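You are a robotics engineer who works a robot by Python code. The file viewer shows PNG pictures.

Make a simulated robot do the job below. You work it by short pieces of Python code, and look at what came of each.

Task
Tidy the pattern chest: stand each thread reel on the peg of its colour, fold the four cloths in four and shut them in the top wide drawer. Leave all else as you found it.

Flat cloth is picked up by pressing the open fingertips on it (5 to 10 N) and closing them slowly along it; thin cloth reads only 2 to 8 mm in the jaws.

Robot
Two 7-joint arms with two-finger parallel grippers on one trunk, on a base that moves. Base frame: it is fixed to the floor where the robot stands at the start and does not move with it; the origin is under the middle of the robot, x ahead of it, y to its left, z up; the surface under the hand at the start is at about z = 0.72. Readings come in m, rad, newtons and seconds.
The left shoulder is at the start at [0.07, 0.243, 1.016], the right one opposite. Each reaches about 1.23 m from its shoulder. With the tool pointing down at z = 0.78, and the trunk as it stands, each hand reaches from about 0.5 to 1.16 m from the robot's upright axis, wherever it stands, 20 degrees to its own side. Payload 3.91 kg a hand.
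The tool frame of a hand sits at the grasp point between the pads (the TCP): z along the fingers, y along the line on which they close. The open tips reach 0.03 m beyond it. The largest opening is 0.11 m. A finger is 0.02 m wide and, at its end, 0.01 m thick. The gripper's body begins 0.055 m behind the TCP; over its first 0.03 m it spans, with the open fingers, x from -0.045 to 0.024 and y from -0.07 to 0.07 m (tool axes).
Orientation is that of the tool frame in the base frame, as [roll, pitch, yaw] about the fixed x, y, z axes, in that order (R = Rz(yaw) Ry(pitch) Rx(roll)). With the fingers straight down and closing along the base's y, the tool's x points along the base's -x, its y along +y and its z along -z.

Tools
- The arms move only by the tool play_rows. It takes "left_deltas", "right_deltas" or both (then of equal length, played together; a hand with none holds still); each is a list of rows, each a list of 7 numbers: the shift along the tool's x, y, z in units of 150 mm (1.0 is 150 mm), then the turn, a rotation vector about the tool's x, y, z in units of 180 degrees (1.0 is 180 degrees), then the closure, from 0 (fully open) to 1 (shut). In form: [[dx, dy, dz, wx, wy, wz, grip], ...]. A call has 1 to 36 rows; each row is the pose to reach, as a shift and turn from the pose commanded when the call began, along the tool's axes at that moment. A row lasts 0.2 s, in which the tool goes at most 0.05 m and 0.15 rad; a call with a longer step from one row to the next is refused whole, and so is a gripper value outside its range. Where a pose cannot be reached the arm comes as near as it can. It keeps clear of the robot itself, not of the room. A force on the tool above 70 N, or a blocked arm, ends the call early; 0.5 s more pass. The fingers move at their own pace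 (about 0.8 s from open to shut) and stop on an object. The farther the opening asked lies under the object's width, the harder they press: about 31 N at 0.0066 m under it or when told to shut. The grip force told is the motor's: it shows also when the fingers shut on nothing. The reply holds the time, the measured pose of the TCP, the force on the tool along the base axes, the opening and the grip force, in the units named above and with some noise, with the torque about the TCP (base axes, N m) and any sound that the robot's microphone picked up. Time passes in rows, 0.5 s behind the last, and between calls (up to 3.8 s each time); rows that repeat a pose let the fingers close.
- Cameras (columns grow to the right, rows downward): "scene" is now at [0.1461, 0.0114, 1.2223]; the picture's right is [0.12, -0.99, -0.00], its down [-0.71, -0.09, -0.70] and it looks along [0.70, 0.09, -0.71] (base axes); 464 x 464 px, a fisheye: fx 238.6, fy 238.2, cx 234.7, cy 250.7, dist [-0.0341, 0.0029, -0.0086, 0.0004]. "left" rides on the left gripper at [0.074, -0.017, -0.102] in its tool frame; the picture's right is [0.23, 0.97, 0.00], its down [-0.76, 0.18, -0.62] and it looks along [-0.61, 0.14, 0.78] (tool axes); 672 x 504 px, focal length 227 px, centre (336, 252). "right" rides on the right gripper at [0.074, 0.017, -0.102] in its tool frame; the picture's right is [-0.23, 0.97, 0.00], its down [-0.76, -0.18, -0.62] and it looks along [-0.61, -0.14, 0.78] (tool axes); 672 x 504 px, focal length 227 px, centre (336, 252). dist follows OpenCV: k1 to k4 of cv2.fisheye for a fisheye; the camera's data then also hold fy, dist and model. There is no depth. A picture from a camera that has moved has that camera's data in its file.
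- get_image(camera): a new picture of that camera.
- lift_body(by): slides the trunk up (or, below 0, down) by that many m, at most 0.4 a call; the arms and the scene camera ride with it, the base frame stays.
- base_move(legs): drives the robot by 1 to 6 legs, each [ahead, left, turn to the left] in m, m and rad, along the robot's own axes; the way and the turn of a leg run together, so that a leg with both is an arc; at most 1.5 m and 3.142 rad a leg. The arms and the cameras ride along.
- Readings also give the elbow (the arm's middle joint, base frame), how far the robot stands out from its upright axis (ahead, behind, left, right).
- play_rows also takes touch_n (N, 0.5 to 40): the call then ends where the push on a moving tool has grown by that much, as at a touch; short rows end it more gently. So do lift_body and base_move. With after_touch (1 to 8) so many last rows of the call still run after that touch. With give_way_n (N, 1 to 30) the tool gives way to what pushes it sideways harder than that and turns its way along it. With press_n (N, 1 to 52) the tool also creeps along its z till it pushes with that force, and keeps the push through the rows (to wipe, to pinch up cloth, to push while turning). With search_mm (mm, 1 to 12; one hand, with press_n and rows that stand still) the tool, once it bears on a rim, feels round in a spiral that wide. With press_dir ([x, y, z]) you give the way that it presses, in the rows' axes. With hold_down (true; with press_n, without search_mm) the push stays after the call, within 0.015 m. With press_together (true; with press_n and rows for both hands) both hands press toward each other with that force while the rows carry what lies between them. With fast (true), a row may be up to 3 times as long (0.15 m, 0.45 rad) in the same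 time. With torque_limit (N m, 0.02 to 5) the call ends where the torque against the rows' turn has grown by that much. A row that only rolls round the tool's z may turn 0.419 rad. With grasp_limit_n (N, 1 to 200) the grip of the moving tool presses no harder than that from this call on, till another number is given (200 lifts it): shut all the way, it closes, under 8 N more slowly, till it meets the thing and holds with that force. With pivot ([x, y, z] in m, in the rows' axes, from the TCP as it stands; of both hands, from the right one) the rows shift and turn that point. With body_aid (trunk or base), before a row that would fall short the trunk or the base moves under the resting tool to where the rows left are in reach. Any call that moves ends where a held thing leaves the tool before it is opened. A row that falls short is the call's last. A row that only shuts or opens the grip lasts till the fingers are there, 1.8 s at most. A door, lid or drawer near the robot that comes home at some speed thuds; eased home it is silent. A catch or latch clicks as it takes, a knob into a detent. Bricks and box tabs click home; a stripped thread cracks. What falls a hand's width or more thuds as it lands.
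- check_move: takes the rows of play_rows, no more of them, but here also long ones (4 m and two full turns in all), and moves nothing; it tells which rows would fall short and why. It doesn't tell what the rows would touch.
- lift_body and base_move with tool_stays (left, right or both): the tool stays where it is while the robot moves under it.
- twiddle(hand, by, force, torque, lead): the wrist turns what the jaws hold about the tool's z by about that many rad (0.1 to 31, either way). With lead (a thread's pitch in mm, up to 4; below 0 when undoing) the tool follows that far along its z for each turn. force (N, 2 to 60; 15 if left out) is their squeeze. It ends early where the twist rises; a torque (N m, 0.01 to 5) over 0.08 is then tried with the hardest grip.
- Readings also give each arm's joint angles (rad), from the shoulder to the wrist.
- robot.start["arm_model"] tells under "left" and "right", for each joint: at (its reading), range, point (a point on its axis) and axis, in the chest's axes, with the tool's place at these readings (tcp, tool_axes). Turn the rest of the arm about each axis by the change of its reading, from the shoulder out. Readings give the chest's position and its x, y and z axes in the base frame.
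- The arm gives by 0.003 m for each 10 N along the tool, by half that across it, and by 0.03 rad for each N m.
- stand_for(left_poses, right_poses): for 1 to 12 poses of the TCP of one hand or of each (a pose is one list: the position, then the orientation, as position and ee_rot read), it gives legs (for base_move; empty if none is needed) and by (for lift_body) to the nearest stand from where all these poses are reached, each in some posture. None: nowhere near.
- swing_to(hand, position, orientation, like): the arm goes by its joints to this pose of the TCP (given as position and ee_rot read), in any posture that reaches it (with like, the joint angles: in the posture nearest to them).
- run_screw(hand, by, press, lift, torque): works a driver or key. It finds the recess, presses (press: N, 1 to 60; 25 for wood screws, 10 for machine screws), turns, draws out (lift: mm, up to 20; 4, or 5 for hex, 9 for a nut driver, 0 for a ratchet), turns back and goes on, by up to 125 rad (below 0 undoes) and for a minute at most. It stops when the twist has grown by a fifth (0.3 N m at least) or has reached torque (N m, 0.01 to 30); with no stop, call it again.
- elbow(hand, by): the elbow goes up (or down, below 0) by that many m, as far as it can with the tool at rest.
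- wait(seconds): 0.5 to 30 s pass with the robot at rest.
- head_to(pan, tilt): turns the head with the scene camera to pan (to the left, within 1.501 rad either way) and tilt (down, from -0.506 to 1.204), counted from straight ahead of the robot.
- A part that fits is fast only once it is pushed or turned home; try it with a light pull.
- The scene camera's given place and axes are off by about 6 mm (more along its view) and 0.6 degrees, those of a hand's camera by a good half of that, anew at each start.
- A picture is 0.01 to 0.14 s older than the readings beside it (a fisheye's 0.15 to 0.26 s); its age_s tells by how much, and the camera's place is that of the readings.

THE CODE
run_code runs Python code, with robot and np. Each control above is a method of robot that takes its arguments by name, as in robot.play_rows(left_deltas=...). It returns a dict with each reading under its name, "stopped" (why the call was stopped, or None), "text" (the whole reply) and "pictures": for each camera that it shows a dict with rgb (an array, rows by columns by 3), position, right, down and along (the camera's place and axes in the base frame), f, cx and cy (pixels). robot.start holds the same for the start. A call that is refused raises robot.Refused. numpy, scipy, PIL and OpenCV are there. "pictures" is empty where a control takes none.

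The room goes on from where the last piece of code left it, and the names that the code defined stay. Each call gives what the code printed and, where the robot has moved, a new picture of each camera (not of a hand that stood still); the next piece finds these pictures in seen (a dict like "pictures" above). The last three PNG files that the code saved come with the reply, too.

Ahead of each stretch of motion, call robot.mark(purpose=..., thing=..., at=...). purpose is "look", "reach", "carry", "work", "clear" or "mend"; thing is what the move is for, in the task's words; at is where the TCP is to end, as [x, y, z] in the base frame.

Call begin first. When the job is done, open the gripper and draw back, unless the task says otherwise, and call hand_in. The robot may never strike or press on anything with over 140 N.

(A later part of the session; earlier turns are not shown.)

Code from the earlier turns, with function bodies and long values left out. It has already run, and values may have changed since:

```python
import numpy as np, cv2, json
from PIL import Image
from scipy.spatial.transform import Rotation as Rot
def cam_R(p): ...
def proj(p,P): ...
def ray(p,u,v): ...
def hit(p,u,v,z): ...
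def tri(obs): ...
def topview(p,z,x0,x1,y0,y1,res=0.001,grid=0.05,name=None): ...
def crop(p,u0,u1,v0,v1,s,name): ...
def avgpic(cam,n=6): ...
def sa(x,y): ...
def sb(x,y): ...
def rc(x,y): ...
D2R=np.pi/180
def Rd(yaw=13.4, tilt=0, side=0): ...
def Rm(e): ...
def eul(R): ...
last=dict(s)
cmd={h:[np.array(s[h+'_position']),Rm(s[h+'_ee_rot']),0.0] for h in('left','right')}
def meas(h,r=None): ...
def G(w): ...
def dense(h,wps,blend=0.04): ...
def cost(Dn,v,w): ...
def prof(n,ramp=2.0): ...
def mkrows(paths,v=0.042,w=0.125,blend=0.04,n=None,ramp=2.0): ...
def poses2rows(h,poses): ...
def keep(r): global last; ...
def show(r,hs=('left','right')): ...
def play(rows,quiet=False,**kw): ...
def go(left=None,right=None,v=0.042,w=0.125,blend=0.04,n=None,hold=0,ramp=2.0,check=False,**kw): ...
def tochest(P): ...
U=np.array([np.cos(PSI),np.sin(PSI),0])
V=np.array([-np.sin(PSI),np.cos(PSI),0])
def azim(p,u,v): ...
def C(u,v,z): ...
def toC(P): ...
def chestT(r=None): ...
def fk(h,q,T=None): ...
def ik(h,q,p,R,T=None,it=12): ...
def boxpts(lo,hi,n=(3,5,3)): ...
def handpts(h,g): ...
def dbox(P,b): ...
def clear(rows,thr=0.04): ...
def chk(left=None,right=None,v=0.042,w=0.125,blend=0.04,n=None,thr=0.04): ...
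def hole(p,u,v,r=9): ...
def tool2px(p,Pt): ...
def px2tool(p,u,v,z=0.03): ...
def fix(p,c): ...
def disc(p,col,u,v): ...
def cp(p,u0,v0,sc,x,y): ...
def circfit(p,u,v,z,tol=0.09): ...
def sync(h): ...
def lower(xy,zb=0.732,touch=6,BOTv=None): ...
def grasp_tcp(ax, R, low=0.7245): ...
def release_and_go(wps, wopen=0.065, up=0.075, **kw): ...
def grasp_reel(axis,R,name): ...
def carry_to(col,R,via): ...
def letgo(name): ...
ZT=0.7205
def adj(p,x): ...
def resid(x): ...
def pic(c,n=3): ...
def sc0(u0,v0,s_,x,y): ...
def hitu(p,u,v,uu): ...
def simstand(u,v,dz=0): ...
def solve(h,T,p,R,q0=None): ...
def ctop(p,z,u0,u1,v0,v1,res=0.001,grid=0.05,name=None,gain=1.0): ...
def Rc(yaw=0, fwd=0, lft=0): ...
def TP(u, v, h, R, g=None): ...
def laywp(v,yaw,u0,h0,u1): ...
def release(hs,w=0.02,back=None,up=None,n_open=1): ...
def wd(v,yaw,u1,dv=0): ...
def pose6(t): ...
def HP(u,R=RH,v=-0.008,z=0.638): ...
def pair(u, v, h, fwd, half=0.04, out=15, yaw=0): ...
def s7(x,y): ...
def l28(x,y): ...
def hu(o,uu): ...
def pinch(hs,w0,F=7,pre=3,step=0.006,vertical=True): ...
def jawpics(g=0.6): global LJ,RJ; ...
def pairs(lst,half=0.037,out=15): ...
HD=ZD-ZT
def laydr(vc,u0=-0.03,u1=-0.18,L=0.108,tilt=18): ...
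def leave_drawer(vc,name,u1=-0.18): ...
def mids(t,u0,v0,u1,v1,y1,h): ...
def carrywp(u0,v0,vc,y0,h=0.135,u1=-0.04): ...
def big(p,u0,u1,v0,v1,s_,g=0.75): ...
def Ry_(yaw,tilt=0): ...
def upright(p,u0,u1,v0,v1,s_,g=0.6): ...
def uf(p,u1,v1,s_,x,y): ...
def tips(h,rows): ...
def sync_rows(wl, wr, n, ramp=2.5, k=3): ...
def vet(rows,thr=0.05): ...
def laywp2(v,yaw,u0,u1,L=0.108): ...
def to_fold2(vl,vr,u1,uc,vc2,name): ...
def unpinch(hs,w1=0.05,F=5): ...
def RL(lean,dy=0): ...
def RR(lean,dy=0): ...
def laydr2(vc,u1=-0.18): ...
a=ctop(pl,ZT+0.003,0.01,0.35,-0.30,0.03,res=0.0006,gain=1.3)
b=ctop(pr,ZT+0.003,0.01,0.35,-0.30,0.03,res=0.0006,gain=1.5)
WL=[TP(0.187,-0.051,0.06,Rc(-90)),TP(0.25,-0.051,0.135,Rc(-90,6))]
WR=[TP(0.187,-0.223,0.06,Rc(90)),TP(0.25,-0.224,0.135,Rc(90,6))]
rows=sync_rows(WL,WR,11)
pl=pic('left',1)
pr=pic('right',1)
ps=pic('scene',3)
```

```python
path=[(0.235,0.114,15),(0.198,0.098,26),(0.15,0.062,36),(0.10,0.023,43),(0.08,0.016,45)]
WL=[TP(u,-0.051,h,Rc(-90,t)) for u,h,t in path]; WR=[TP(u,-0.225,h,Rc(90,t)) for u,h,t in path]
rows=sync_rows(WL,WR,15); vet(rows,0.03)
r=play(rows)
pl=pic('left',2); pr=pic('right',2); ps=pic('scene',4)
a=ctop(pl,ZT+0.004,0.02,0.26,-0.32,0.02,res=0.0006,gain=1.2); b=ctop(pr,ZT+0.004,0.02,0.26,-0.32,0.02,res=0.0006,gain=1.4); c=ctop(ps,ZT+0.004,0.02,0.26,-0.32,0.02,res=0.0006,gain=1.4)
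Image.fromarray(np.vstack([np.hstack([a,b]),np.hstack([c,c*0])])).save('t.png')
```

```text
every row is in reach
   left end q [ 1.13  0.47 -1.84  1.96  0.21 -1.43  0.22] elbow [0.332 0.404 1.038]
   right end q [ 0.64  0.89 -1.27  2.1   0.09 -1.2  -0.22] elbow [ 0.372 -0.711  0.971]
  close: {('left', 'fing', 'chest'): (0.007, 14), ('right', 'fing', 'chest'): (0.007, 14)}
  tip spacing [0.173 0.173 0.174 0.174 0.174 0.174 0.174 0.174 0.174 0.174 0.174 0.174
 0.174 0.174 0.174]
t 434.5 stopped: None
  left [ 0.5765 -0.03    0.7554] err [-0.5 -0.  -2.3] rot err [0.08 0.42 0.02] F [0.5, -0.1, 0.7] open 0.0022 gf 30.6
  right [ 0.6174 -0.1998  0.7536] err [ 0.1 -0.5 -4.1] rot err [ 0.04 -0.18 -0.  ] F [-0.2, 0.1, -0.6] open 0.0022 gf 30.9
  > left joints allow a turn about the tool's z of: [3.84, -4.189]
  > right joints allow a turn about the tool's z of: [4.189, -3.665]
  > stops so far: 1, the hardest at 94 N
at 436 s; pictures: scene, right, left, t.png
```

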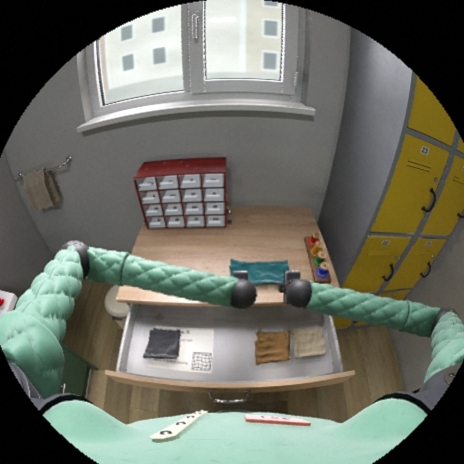

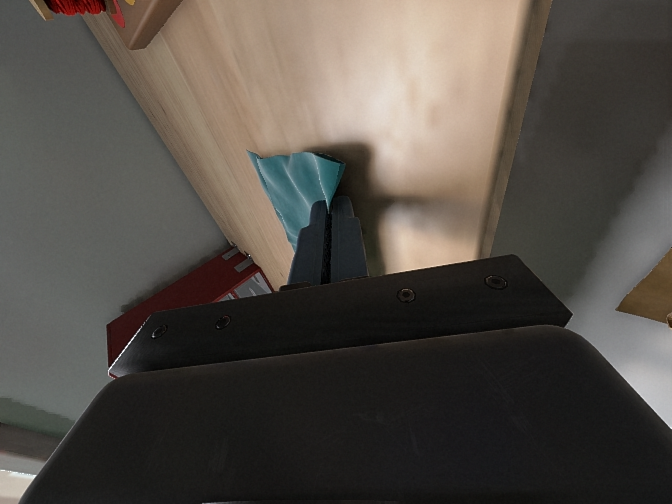

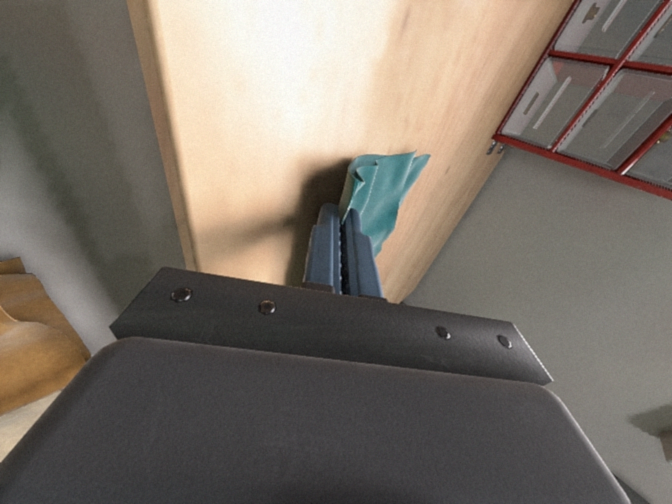

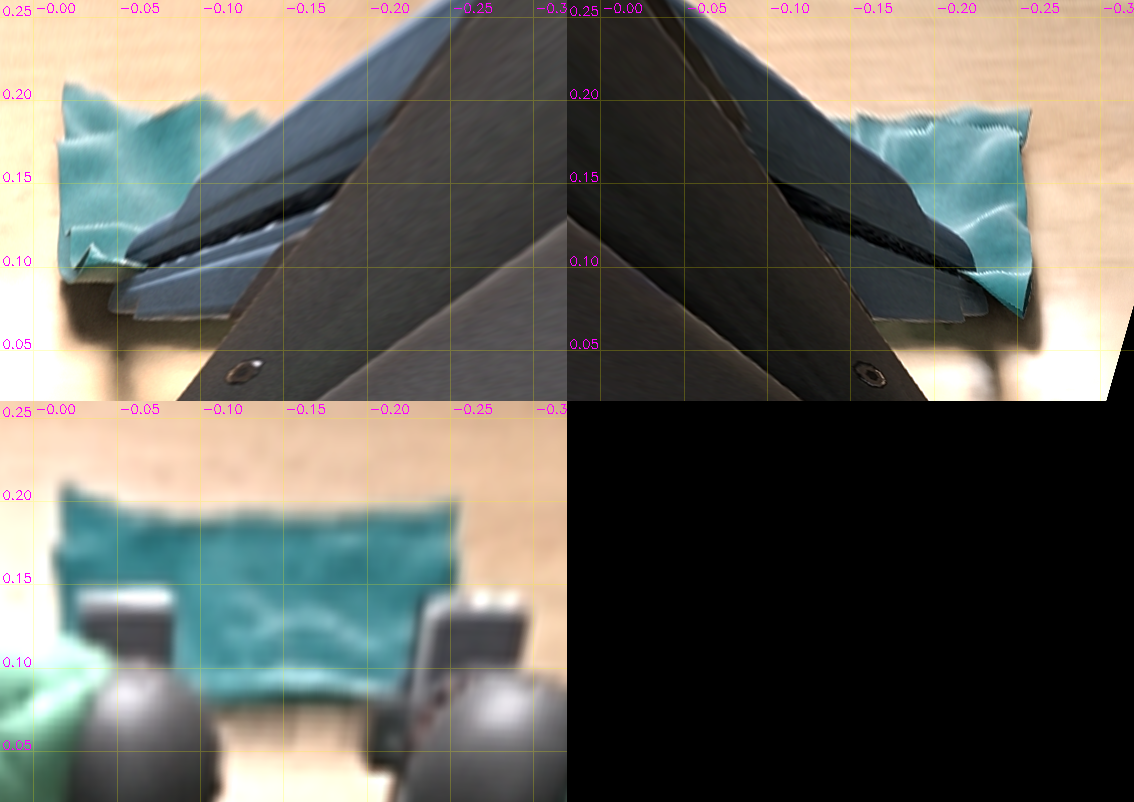

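```python
rows,Pq=to_fold2(-0.051,-0.225,0.08,0.125,-0.138,"teal cloth")
r=play(rows)
pl=pic('left',3); pr=pic('right',3)
a=ctop(pl,ZT+0.005,0.0,0.25,-0.30,0.02,res=0.0005,gain=1.3); b=ctop(pr,ZT+0.005,0.0,0.25,-0.30,0.02,res=0.0005,gain=1.6)
Image.fromarray(np.hstack([a,b])).save('t.png')
```

```text
every row is in reach
   left end q [ 1.31  0.19 -1.7   1.28  1.61 -1.44 -2.05] elbow [0.432 0.28  1.12 ]
   right end q [ 0.6   0.59 -0.93  1.99  0.62 -1.69  0.99] elbow [ 0.391 -0.582  0.889]
  close: {('left', 'fing', 'chest'): (0.001, 0), ('right', 'fing', 'chest'): (-0.0, 0)}
t 441.6 stopped: None
  left [ 0.7132 -0.0871  0.8101] err [ 0.3 -0.1  0.6] rot err [ 0.  -0.4 -0.2] F [-0.2, -0.7, 0.1] open 0.0498 gf 0.2
  right [ 0.6099 -0.111   0.8091] err [-0.4  0.5 -0.4] rot err [-0.16 -0.17 -0.07] F [0.0, -0.4, -0.5] open 0.0482 gf 0.0
  > left joints allow a turn about the tool's z of: [0.873, -5.061]
  > right joints allow a turn about the tool's z of: [2.793, -4.712]
  > stops so far: 1, the hardest at 94 N
at 442 s; pictures: scene, right, left, t.png
```

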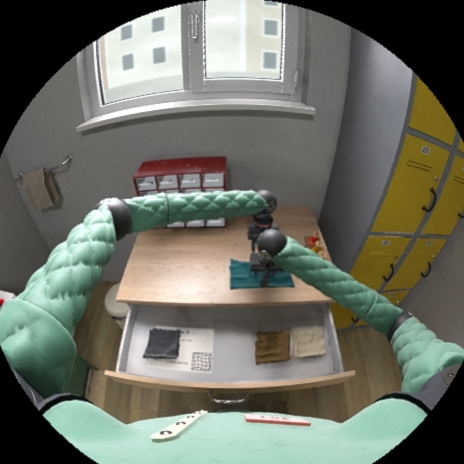

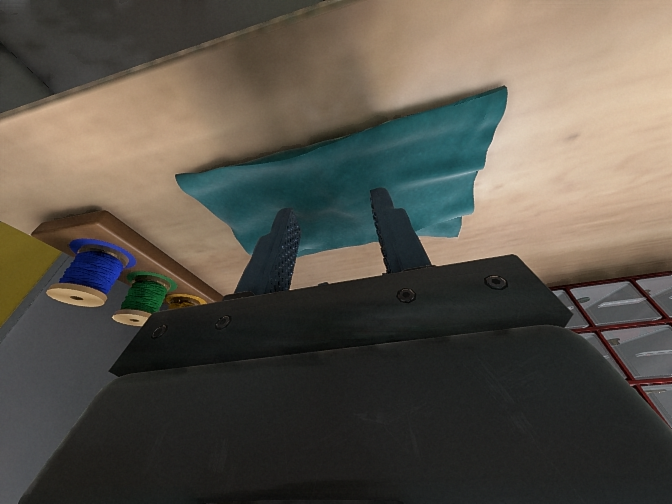

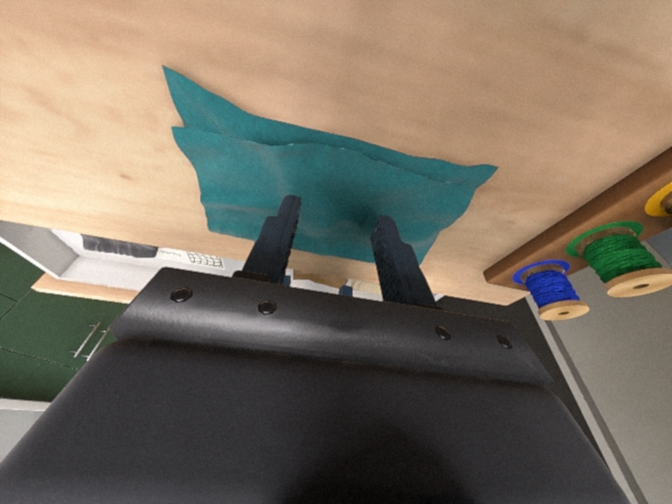

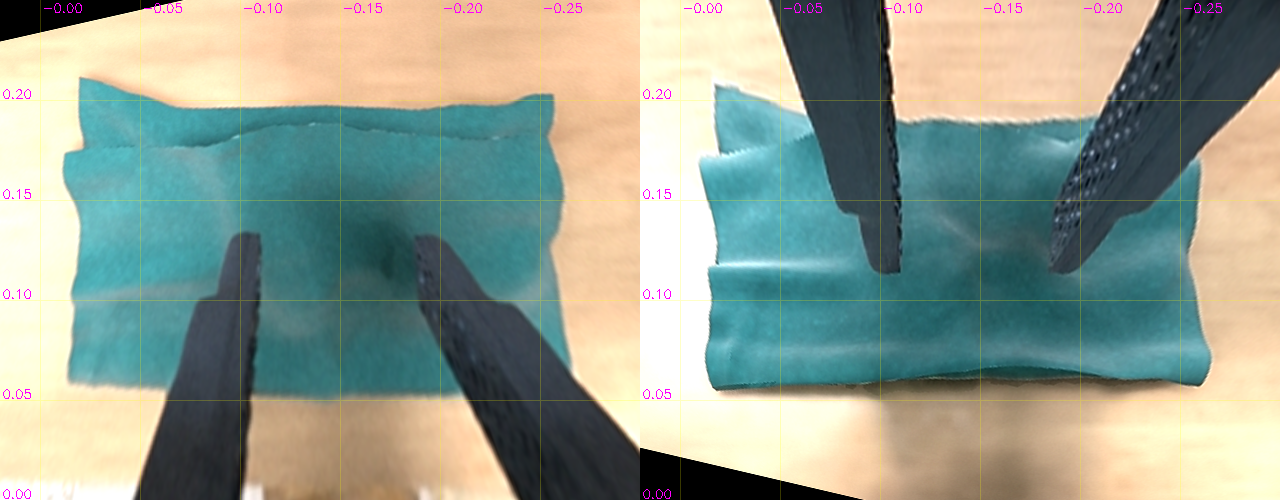

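```python
for h in('left','right'): sync(h)
uc,v0=0.120,-0.140
Pq=pair(uc,v0,0.010,0,0.037,15,-89)
robot.mark(purpose="reach",thing="teal cloth",at=Pq['left'][0].round(4).tolist())
r=go(left=[Pq['left']],right=[Pq['right']],v=0.02)
robot.mark(purpose="work",thing="teal cloth",at=Pq['left'][0].round(4).tolist())
r=pinch(['left','right'],0.05,F=8)
jawpics()
ctop(LJ,ZT+0.003,0.10,0.23,-0.28,0.02,res=0.00025,grid=0.02,gain=1.4,name='t.png')
```

```text
t 443.0 stopped: None
  left [ 0.7002 -0.091   0.7592] err [-0.3  0.2 -0.3] rot err [-0.05  0.29 -0.2 ] F [-0.3, -0.5, 0.8] open 0.0498 gf 0.1
  right [ 0.6133 -0.1138  0.76  ] err [-0.5 -0.3  0.5] rot err [-0.08 -0.03  0.16] F [-0.1, -0.1, -0.5] open 0.0482 gf 0.0
  > left joints allow a turn about the tool's z of: [0.873, -5.061]
  > right joints allow a turn about the tool's z of: [2.793, -4.712]
  > stops so far: 1, the hardest at 94 N
t 450.7 stopped: None
  left [ 0.7002 -0.0914  0.7532] err [0. 0. 0.] rot err [0.08 0.03 0.07] F [-1.3, 0.1, 7.8] open 0.0072 gf 27.5
  right [ 0.6141 -0.1134  0.7537] err [0. 0. 0.] rot err [0.03 0.23 0.44] F [0.5, -0.5, 7.8] open 0.0064 gf 7.6
  > left joints allow a turn about the tool's z of: [0.873, -5.061]
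  > right joints allow a turn about the tool's z of: [2.793, -4.712]
  > stops so far: 1, the hardest at 94 N
at 451 s; pictures: scene, right, left, jaws.png, t.png
```

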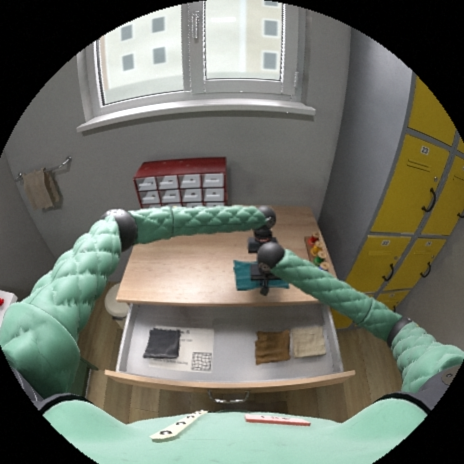

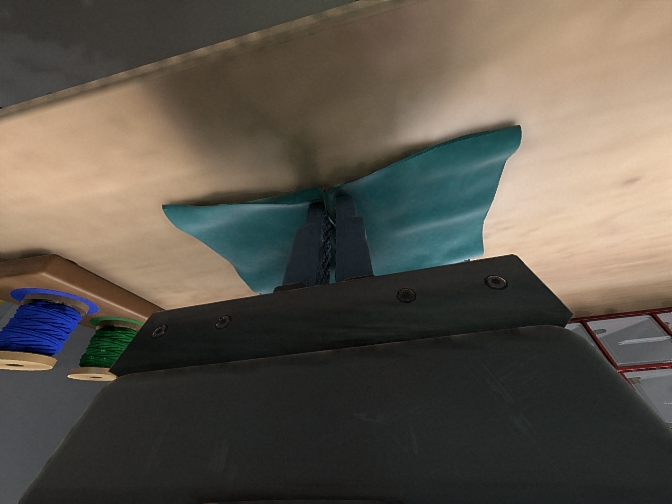

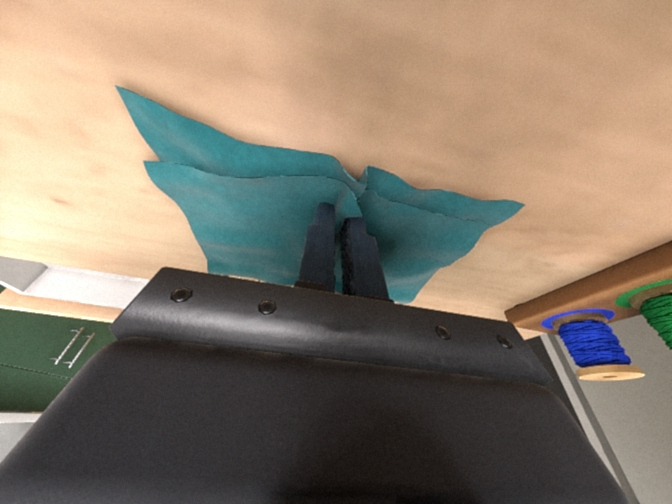

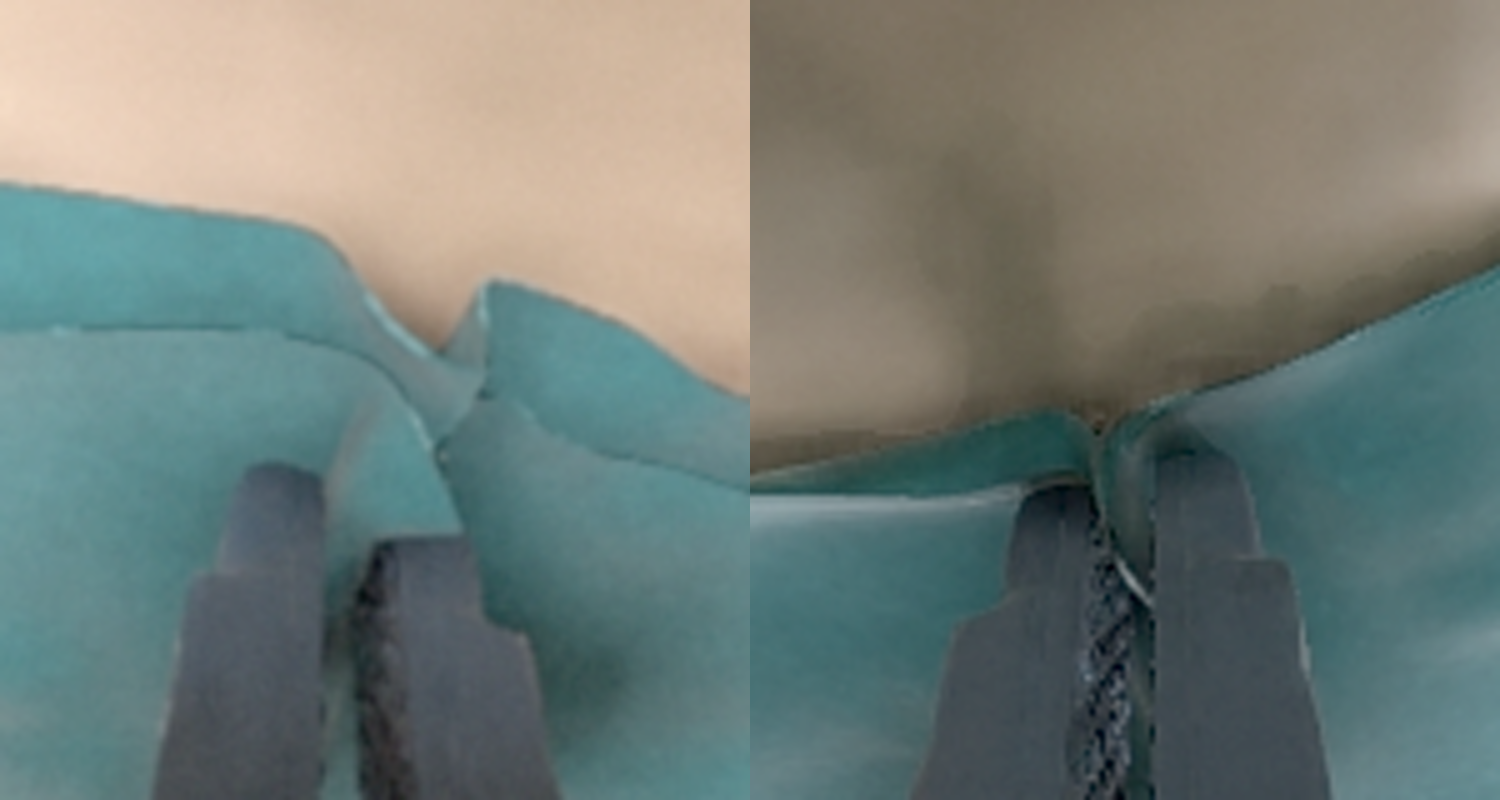

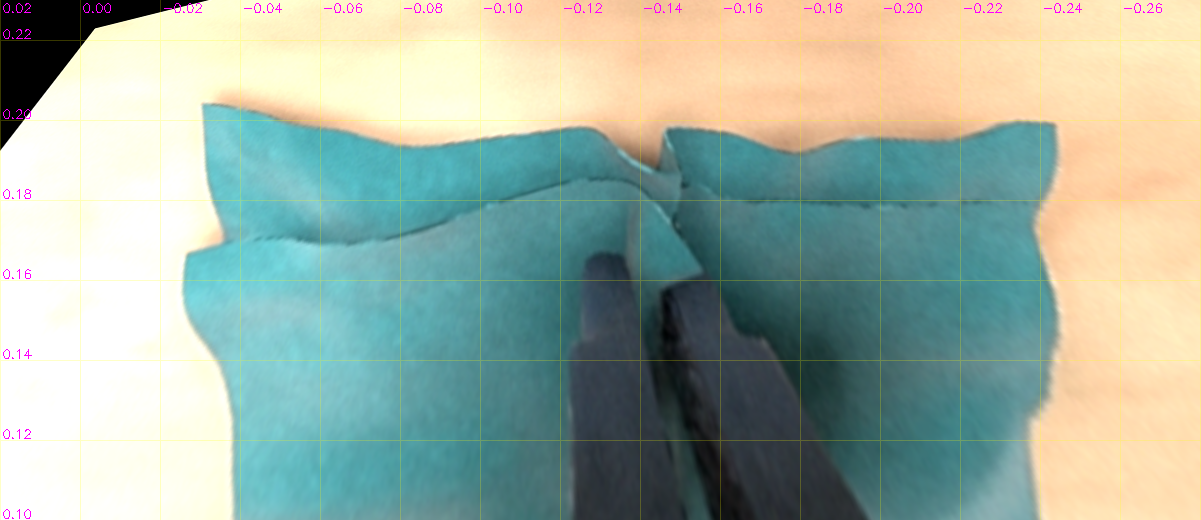

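```python
for h in('left','right'): sync(h)
vc=-0.034
W=pairs([(uc,v0,0.135,0,-89)])
r=go(**W,v=0.018)
print(last['left_opening'] if 'left_opening' in last else '')
W=pairs(carrywp(uc,v0,vc,-89)+[(-0.05,vc,0.11,0,0)])
chk(**W,w=0.11,blend=0.02,thr=0.03)
pl=pic('left',1); pr=pic('right',1)
Image.fromarray(np.hstack([big(pl,250,430,90,250,4,0.6),big(pr,240,420,90,250,4,0.6)])).save('t.png')
```

```text
t 453.1 stopped: None
  left [ 0.7005 -0.0906  0.8819] err [-0.   0.6 -2.6] rot err [0.19 0.06 0.04] F [-0.7, -0.2, 0.6] open 0.0067 gf 26.8
  right [ 0.6131 -0.1136  0.8806] err [-0.7 -0.1 -3.9] rot err [-0.25 -0.25 -0.18] F [0.2, 0.0, -0.1] open 0.0032 gf 31.3
  > left joints allow a turn about the tool's z of: [1.047, -5.236]
  > right joints allow a turn about the tool's z of: [2.269, -4.363]
  > stops so far: 1, the hardest at 94 N
0.0067
17 rows: every row is in reach
   left end q [ 1.22  0.73 -1.66  2.18  1.19 -1.2  -0.09] elbow [0.258 0.512 1.112]
   right end q [ 0.74  0.7  -1.12  2.19  1.06 -1.55 -0.28] elbow [ 0.43  -0.618  0.95 ]
  close: {}
at 453 s; pictures: scene, right, left, t.png
```

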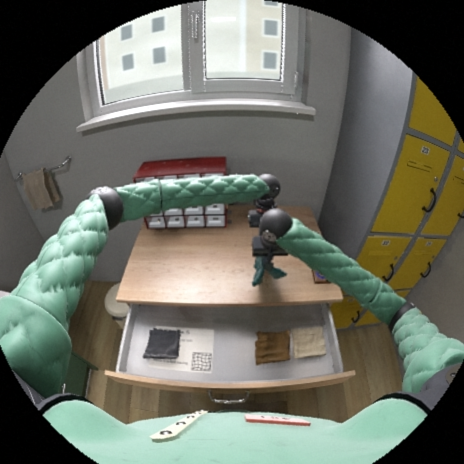

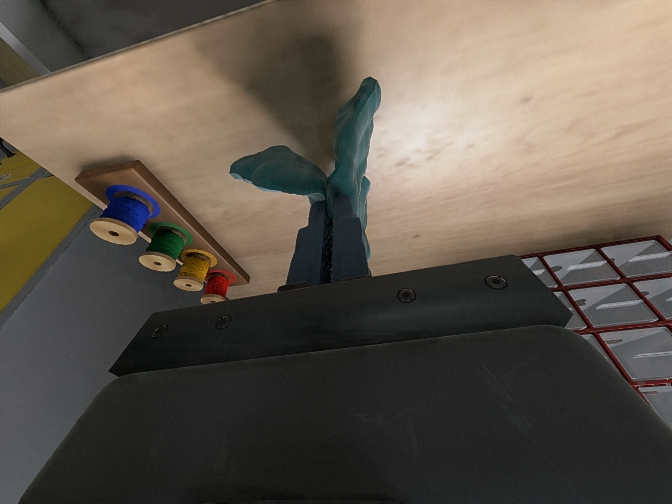

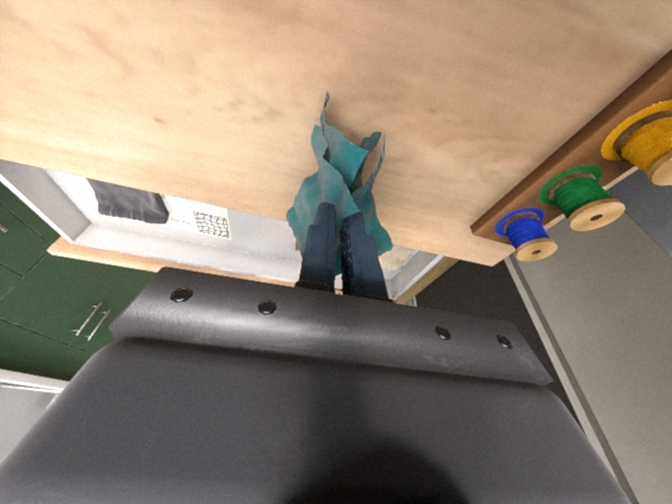

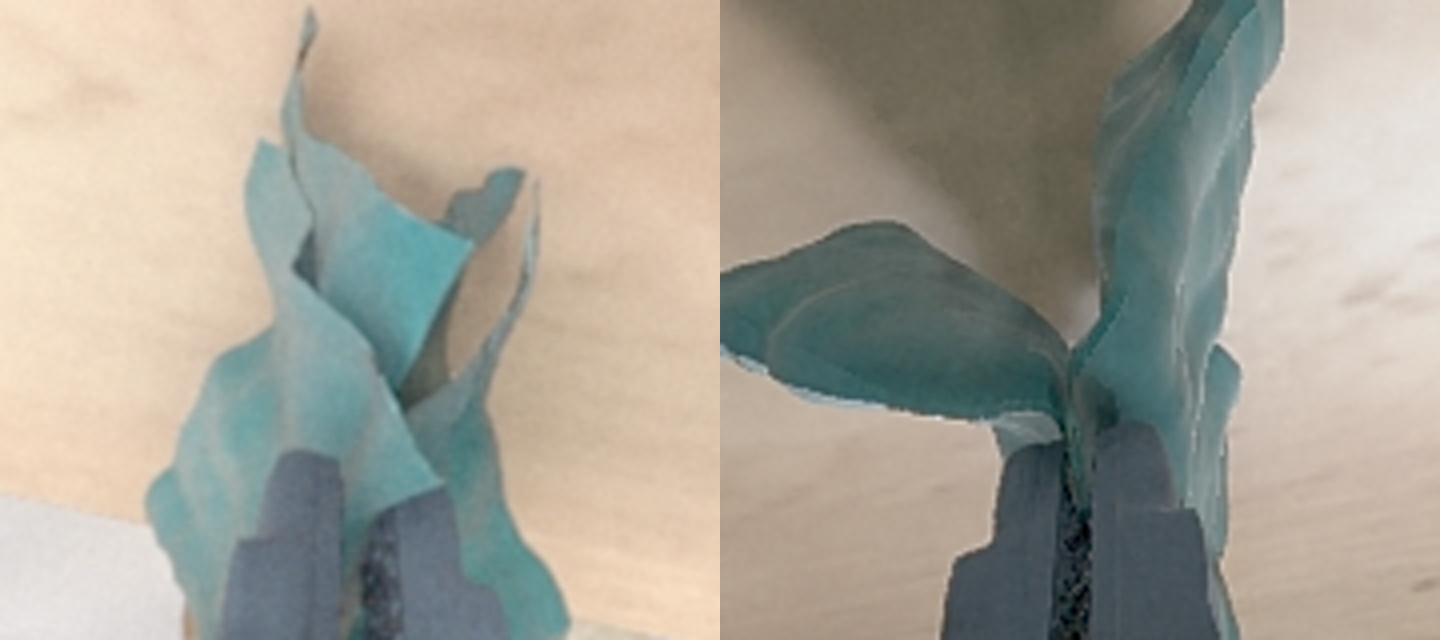

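```python
W=pairs(carrywp(uc,v0,vc,-89,u1=-0.07)+[(-0.085,vc,0.105,0,0)])
chk(**W,w=0.11,blend=0.02,thr=0.03)
robot.mark(purpose="carry",thing="teal cloth",at=pair(-0.18,vc,HD+0.015,18,0.037,15,0)['left'][0].round(4).tolist())
r=go(**W,w=0.11,blend=0.02,ramp=3)
pl=pic('left',1); pr=pic('right',1); ps=pic('scene',3)
Image.fromarray(np.hstack([big(pl,250,450,80,260,3.5,0.6),big(pr,210,410,70,250,3.5,0.6)])).save('t.png')
```

```text
17 rows: every row is in reach
   left end q [ 1.2   0.74 -1.67  2.24  1.14 -1.21 -0.03] elbow [0.251 0.514 1.104]
   right end q [ 0.71  0.71 -1.14  2.25  1.03 -1.55 -0.24] elbow [ 0.418 -0.629  0.945]
  close: {}
t 457.2 stopped: None
  left [ 0.4224 -0.0022  0.8526] err [-0.4  1.  -1.9] rot err [-0.45  0.1  -0.04] F [0.1, -0.7, 0.5] open 0.0022 gf 12.3
  right [ 0.443  -0.0892  0.8498] err [-0.6  1.1 -4.7] rot err [-0.08 -0.11 -0.43] F [-0.5, 0.1, -0.1] open 0.0032 gf 31.4
  > left joints allow a turn about the tool's z of: [3.316, -3.491]
  > right joints allow a turn about the tool's z of: [3.665, -2.967]
  > stops so far: 1, the hardest at 94 N
at 458 s; pictures: scene, right, left, t.png
```

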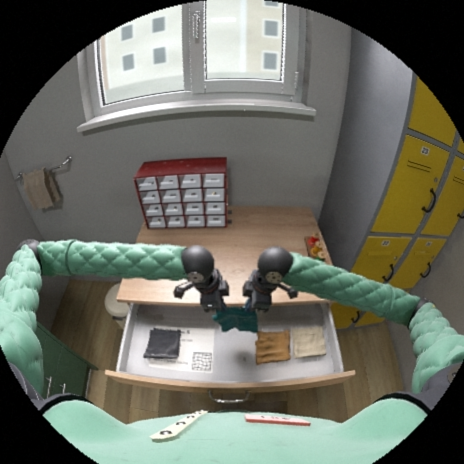

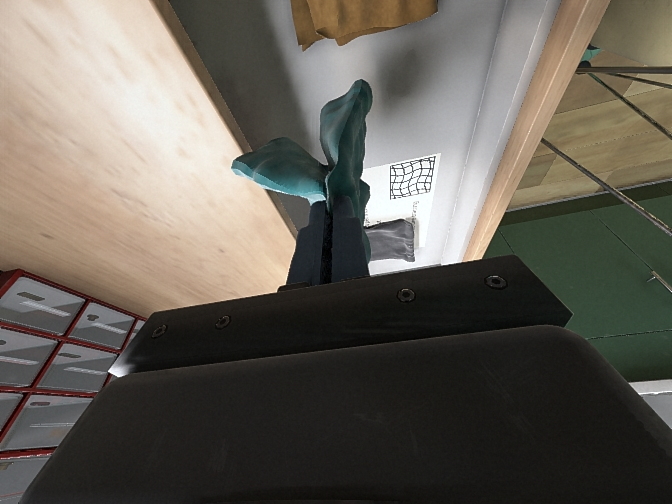

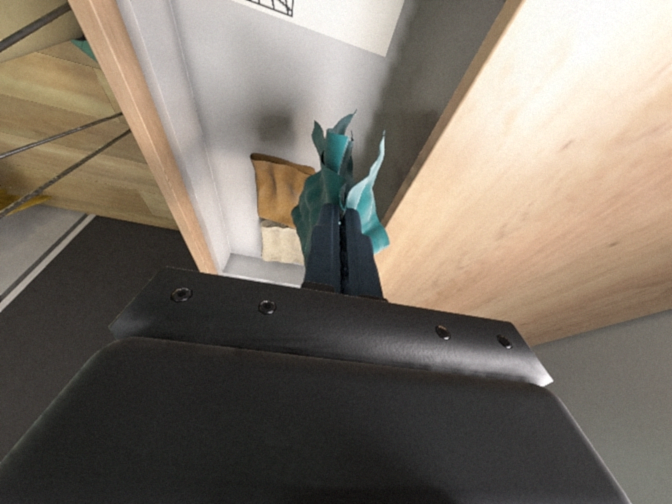

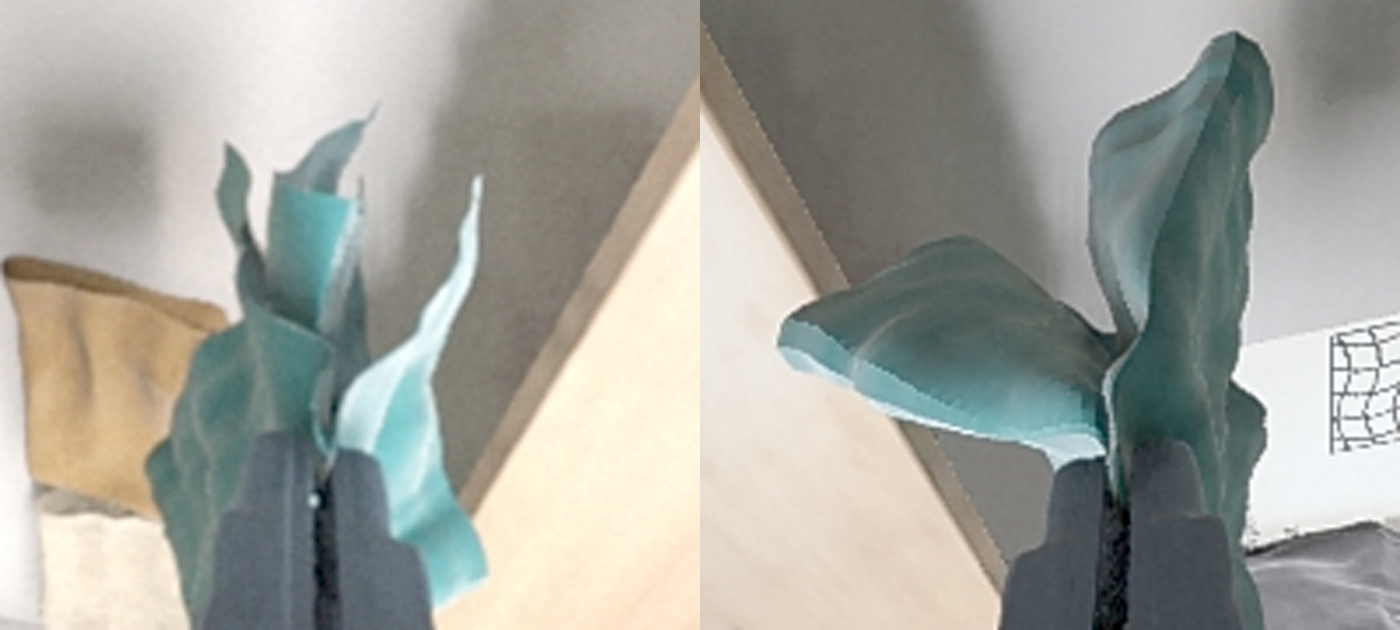

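```python
pl=pic('left',3); pr=pic('right',3); ps=pic('scene',6)
Image.fromarray(big(ps,195,280,285,345,12,0.6)).save('s.png')
Image.fromarray(big(pl,285,405,95,235,8,0.6)).save('t.png')
print(toC(pl['position']),toC(pr['position']),toC(ps['position']))
```

```text
[-0.10283719  0.11033512  0.93203631] [-0.10408582 -0.16970847  0.93165133] [-0.45133445 -0.02822185  1.46175864]
at 458 s; pictures: s.png, t.png
```

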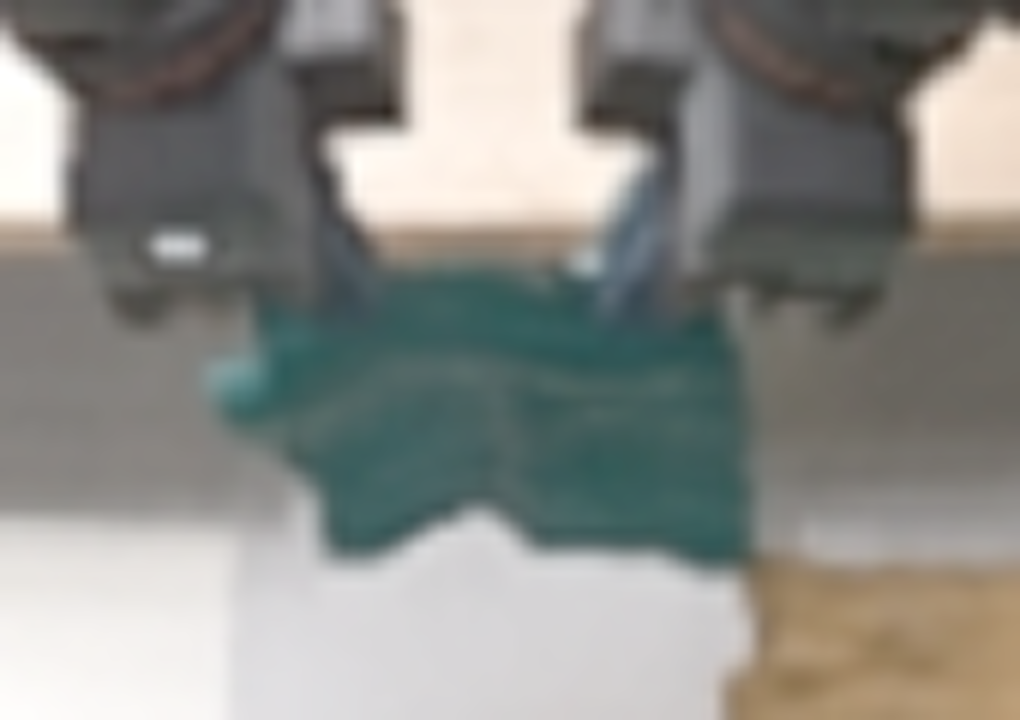

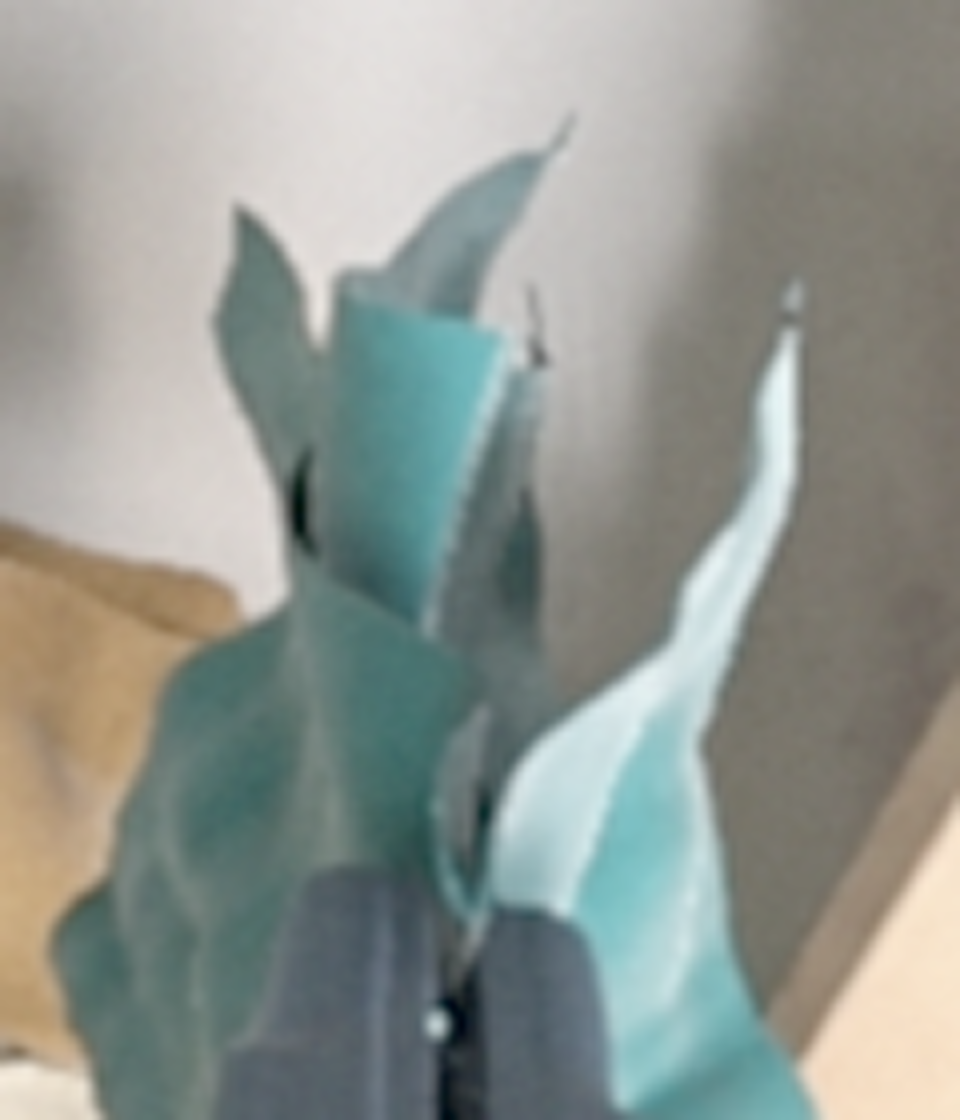

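```python
def lp(x,y): return (pl,285+x/8,95+y/8)
def sp(x,y): return (ps,195+x/12,285+y/12)
for n,o in {'inner apex':[lp(505,335),sp(212,372)],'inner bulge':[lp(340,275),sp(235,430)],'L1 corner':[lp(240,205),sp(335,555)],'L2 corner?':[lp(575,112),sp(335,555)],'outer apex':[lp(470,915),sp(258,290)]}.items():
    X,e=tri(o); print(n,toC(X).round(3),e)
print('tips',toC(cmd['left'][0]+0.03*cmd['left'][1][:,2]).round(3))
for n,(x,y) in {'L1':(240,205),'L2':(575,112),'L3':(530,285),'L4':(797,278)}.items():
    print(n,[toC(hit(pl,285+x/8,95+y/8,z)).round(3).tolist() for z in(0.72,0.70,0.68)])
```

```text
inner apex [-0.09   0.039  0.784] [[-1.4, -2.0], [0.2, -0.4]]
inner bulge [-0.102  0.034  0.772] [[-0.2, -0.3], [0.0, -0.1]]
L1 corner [-0.114  0.01   0.714] [[0.3, 0.7], [-0.1, 0.1]]
L2 corner? [-0.079  0.009  0.65 ] [[-3.1, -5.5], [1.0, -1.3]]
outer apex [-0.088  0.023  0.832] [[-5.1, -5.1], [0.4, -1.3]]
tips [-0.085  0.003  0.826]
L1 [[-0.114, 0.013, 0.72], [-0.115, 0.004, 0.7], [-0.116, -0.006, 0.68]]
L2 [[-0.081, 0.031, 0.72], [-0.079, 0.023, 0.7], [-0.077, 0.016, 0.68]]
L3 [[-0.081, 0.012, 0.72], [-0.079, 0.003, 0.7], [-0.077, -0.006, 0.68]]
L4 [[-0.052, 0.02, 0.72], [-0.047, 0.012, 0.7], [-0.043, 0.004, 0.68]]
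at 458 s; pictures: none, as the robot has not moved
```

```python
for h in('left','right'): sync(h)
PV=C(-0.085,-0.061,0.83); pL0,RL0=cmd['left'][0].copy(),cmd['left'][1].copy()
def swing(a,adv=0.0,side=0.0,g=None):
    Q=Rot.from_rotvec(-U*a*D2R).as_matrix(); R=Q@RL0
    return (PV+Q@(pL0-PV)+Q@(np.array([0,0,-1.])*adv+V*side),R,g)
for a in(12,24,36):
    p,R,_=swing(a); print(a,toC(p+0.03*R[:,2]).round(3),(R[:,2]@V).round(2))
chk(left=[swing(12),swing(24)],v=0.02,w=0.08,thr=0.03)
chk(left=[swing(12),swing(24),swing(40,0.02)],v=0.02,w=0.08,thr=0.03)
```

```text
12 [-0.085  0.001  0.81 ] -0.46
24 [-0.085 -0.004  0.798] -0.63
36 [-0.085 -0.012  0.787] -0.78
8 rows: every row is in reach
   left end q [ 1.02  0.88 -1.62  2.2   1.2  -0.74 -0.29] elbow [0.163 0.551 1.066]
  close: {}
11 rows: every row is in reach
   left end q [ 0.92  0.88 -1.62  2.1   1.44 -0.43 -0.62] elbow [0.142 0.546 1.034]
  close: {}
at 458 s; pictures: scene
```

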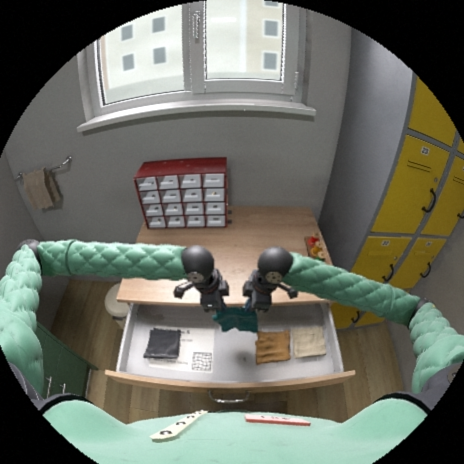

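```python
robot.mark(purpose="mend",thing="teal cloth",at=swing(24)[0].round(4).tolist())
r=go(left=[swing(12),swing(24)],v=0.02,w=0.08)
pl=pic('left',3); ps=pic('scene',6)
Image.fromarray(big(ps,195,280,285,345,12,0.6)).save('s.png')
Image.fromarray(big(pl,285,405,95,235,8,0.6)).save('t.png')
```

```text
t 460.5 stopped: None
  left [ 0.422  -0.      0.8203] err [ 0.3 -0.6 -0.7] rot err [ 0.09  0.1  -0.01] F [0.4, -0.5, 0.6] open 0.0022 gf 12.7
  > left joints allow a turn about the tool's z of: [4.014, -3.491]
  > stops so far: 1, the hardest at 94 N
at 461 s; pictures: scene, left, s.png, t.png
```

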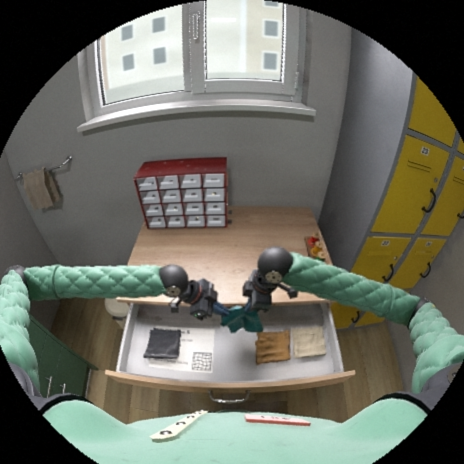

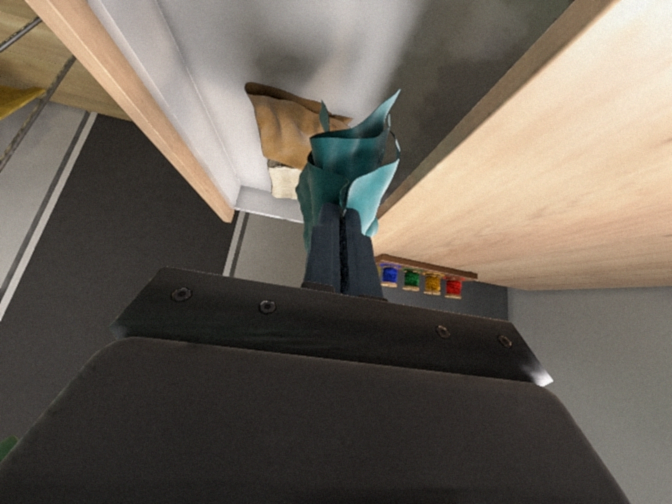

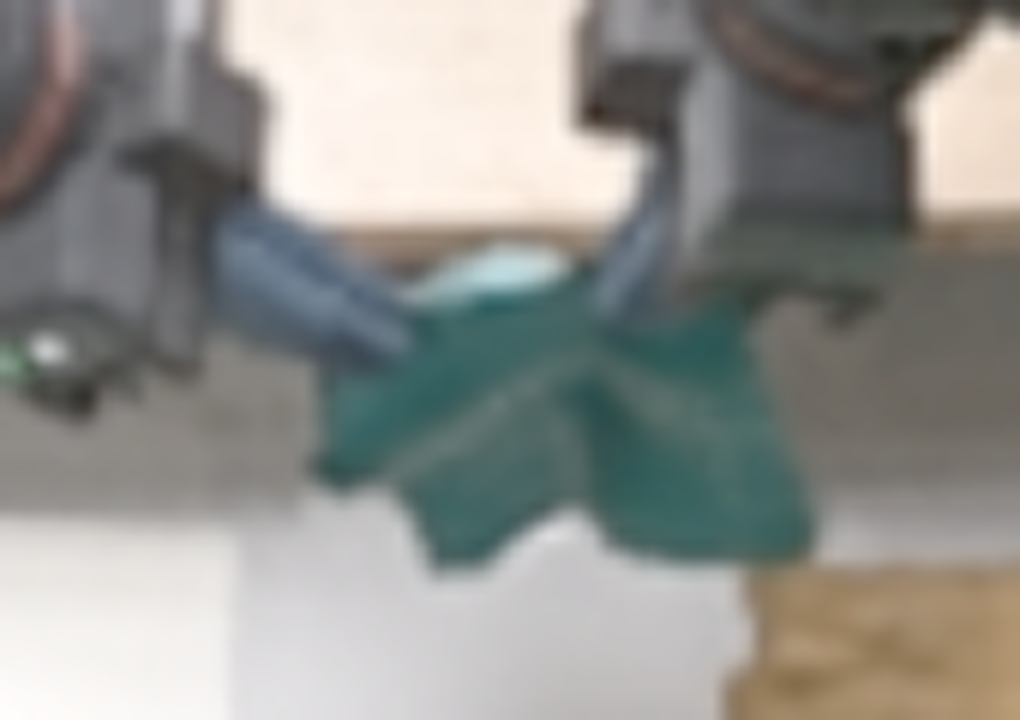

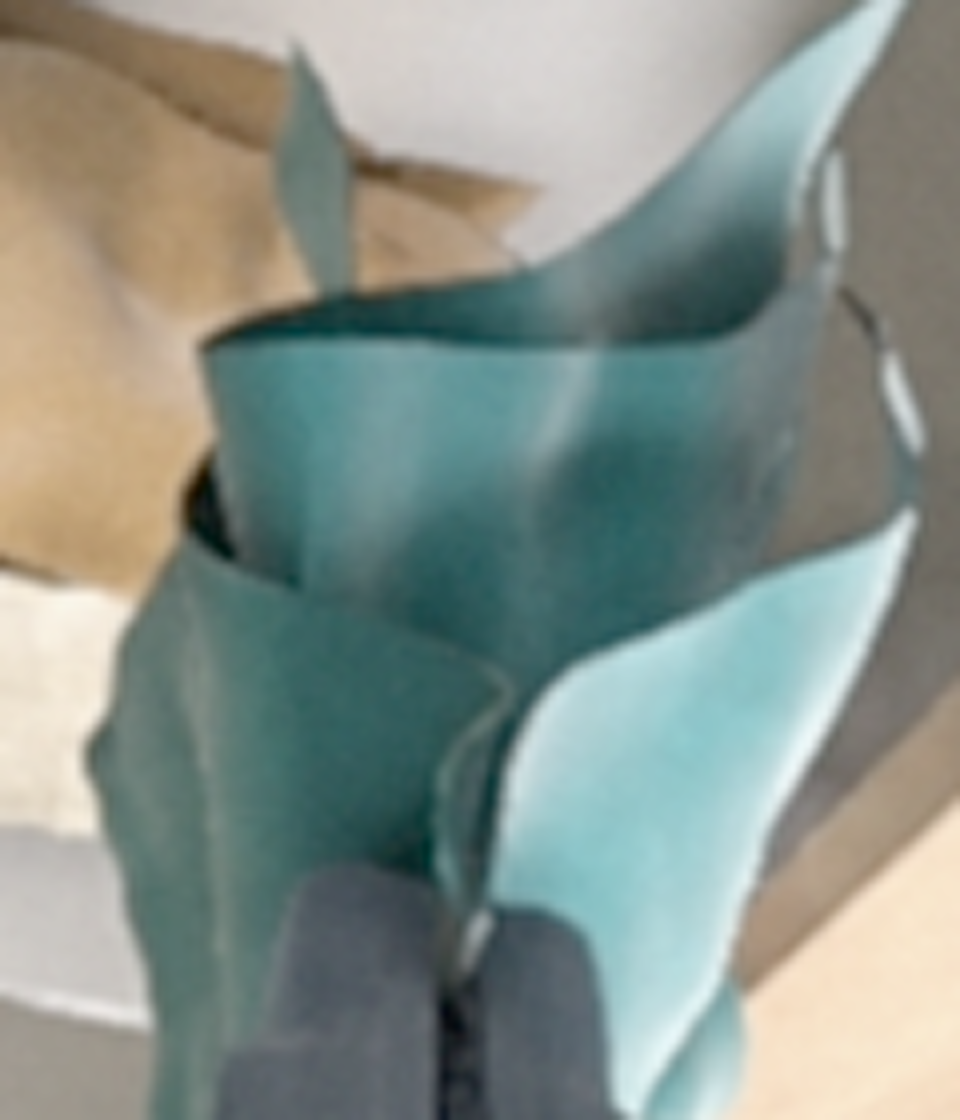

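```python
r=play({'left':np.array([np.r_[np.zeros(6),G(0.03)],np.r_[np.zeros(6),G(0.07)]])})
pl=pic('left',3); ps=pic('scene',6); pr=pic('right',2)
Image.fromarray(big(ps,195,280,285,345,12,0.6)).save('s.png')
Image.fromarray(np.hstack([big(pl,270,430,75,255,5,0.6),big(pr,220,400,60,240,5,0.6)])).save('t.png')
```

```text
t 461.8 stopped: None
  left [4.223e-01 1.000e-04 8.208e-01] err [ 0.6 -0.5 -0.2] rot err [-0.06  0.21 -0.01] F [0.3, -0.4, 1.0] open 0.0702 gf 0.1
  > left joints allow a turn about the tool's z of: [4.014, -3.491]
  > stops so far: 1, the hardest at 94 N
at 463 s; pictures: scene, left, s.png, t.png
```

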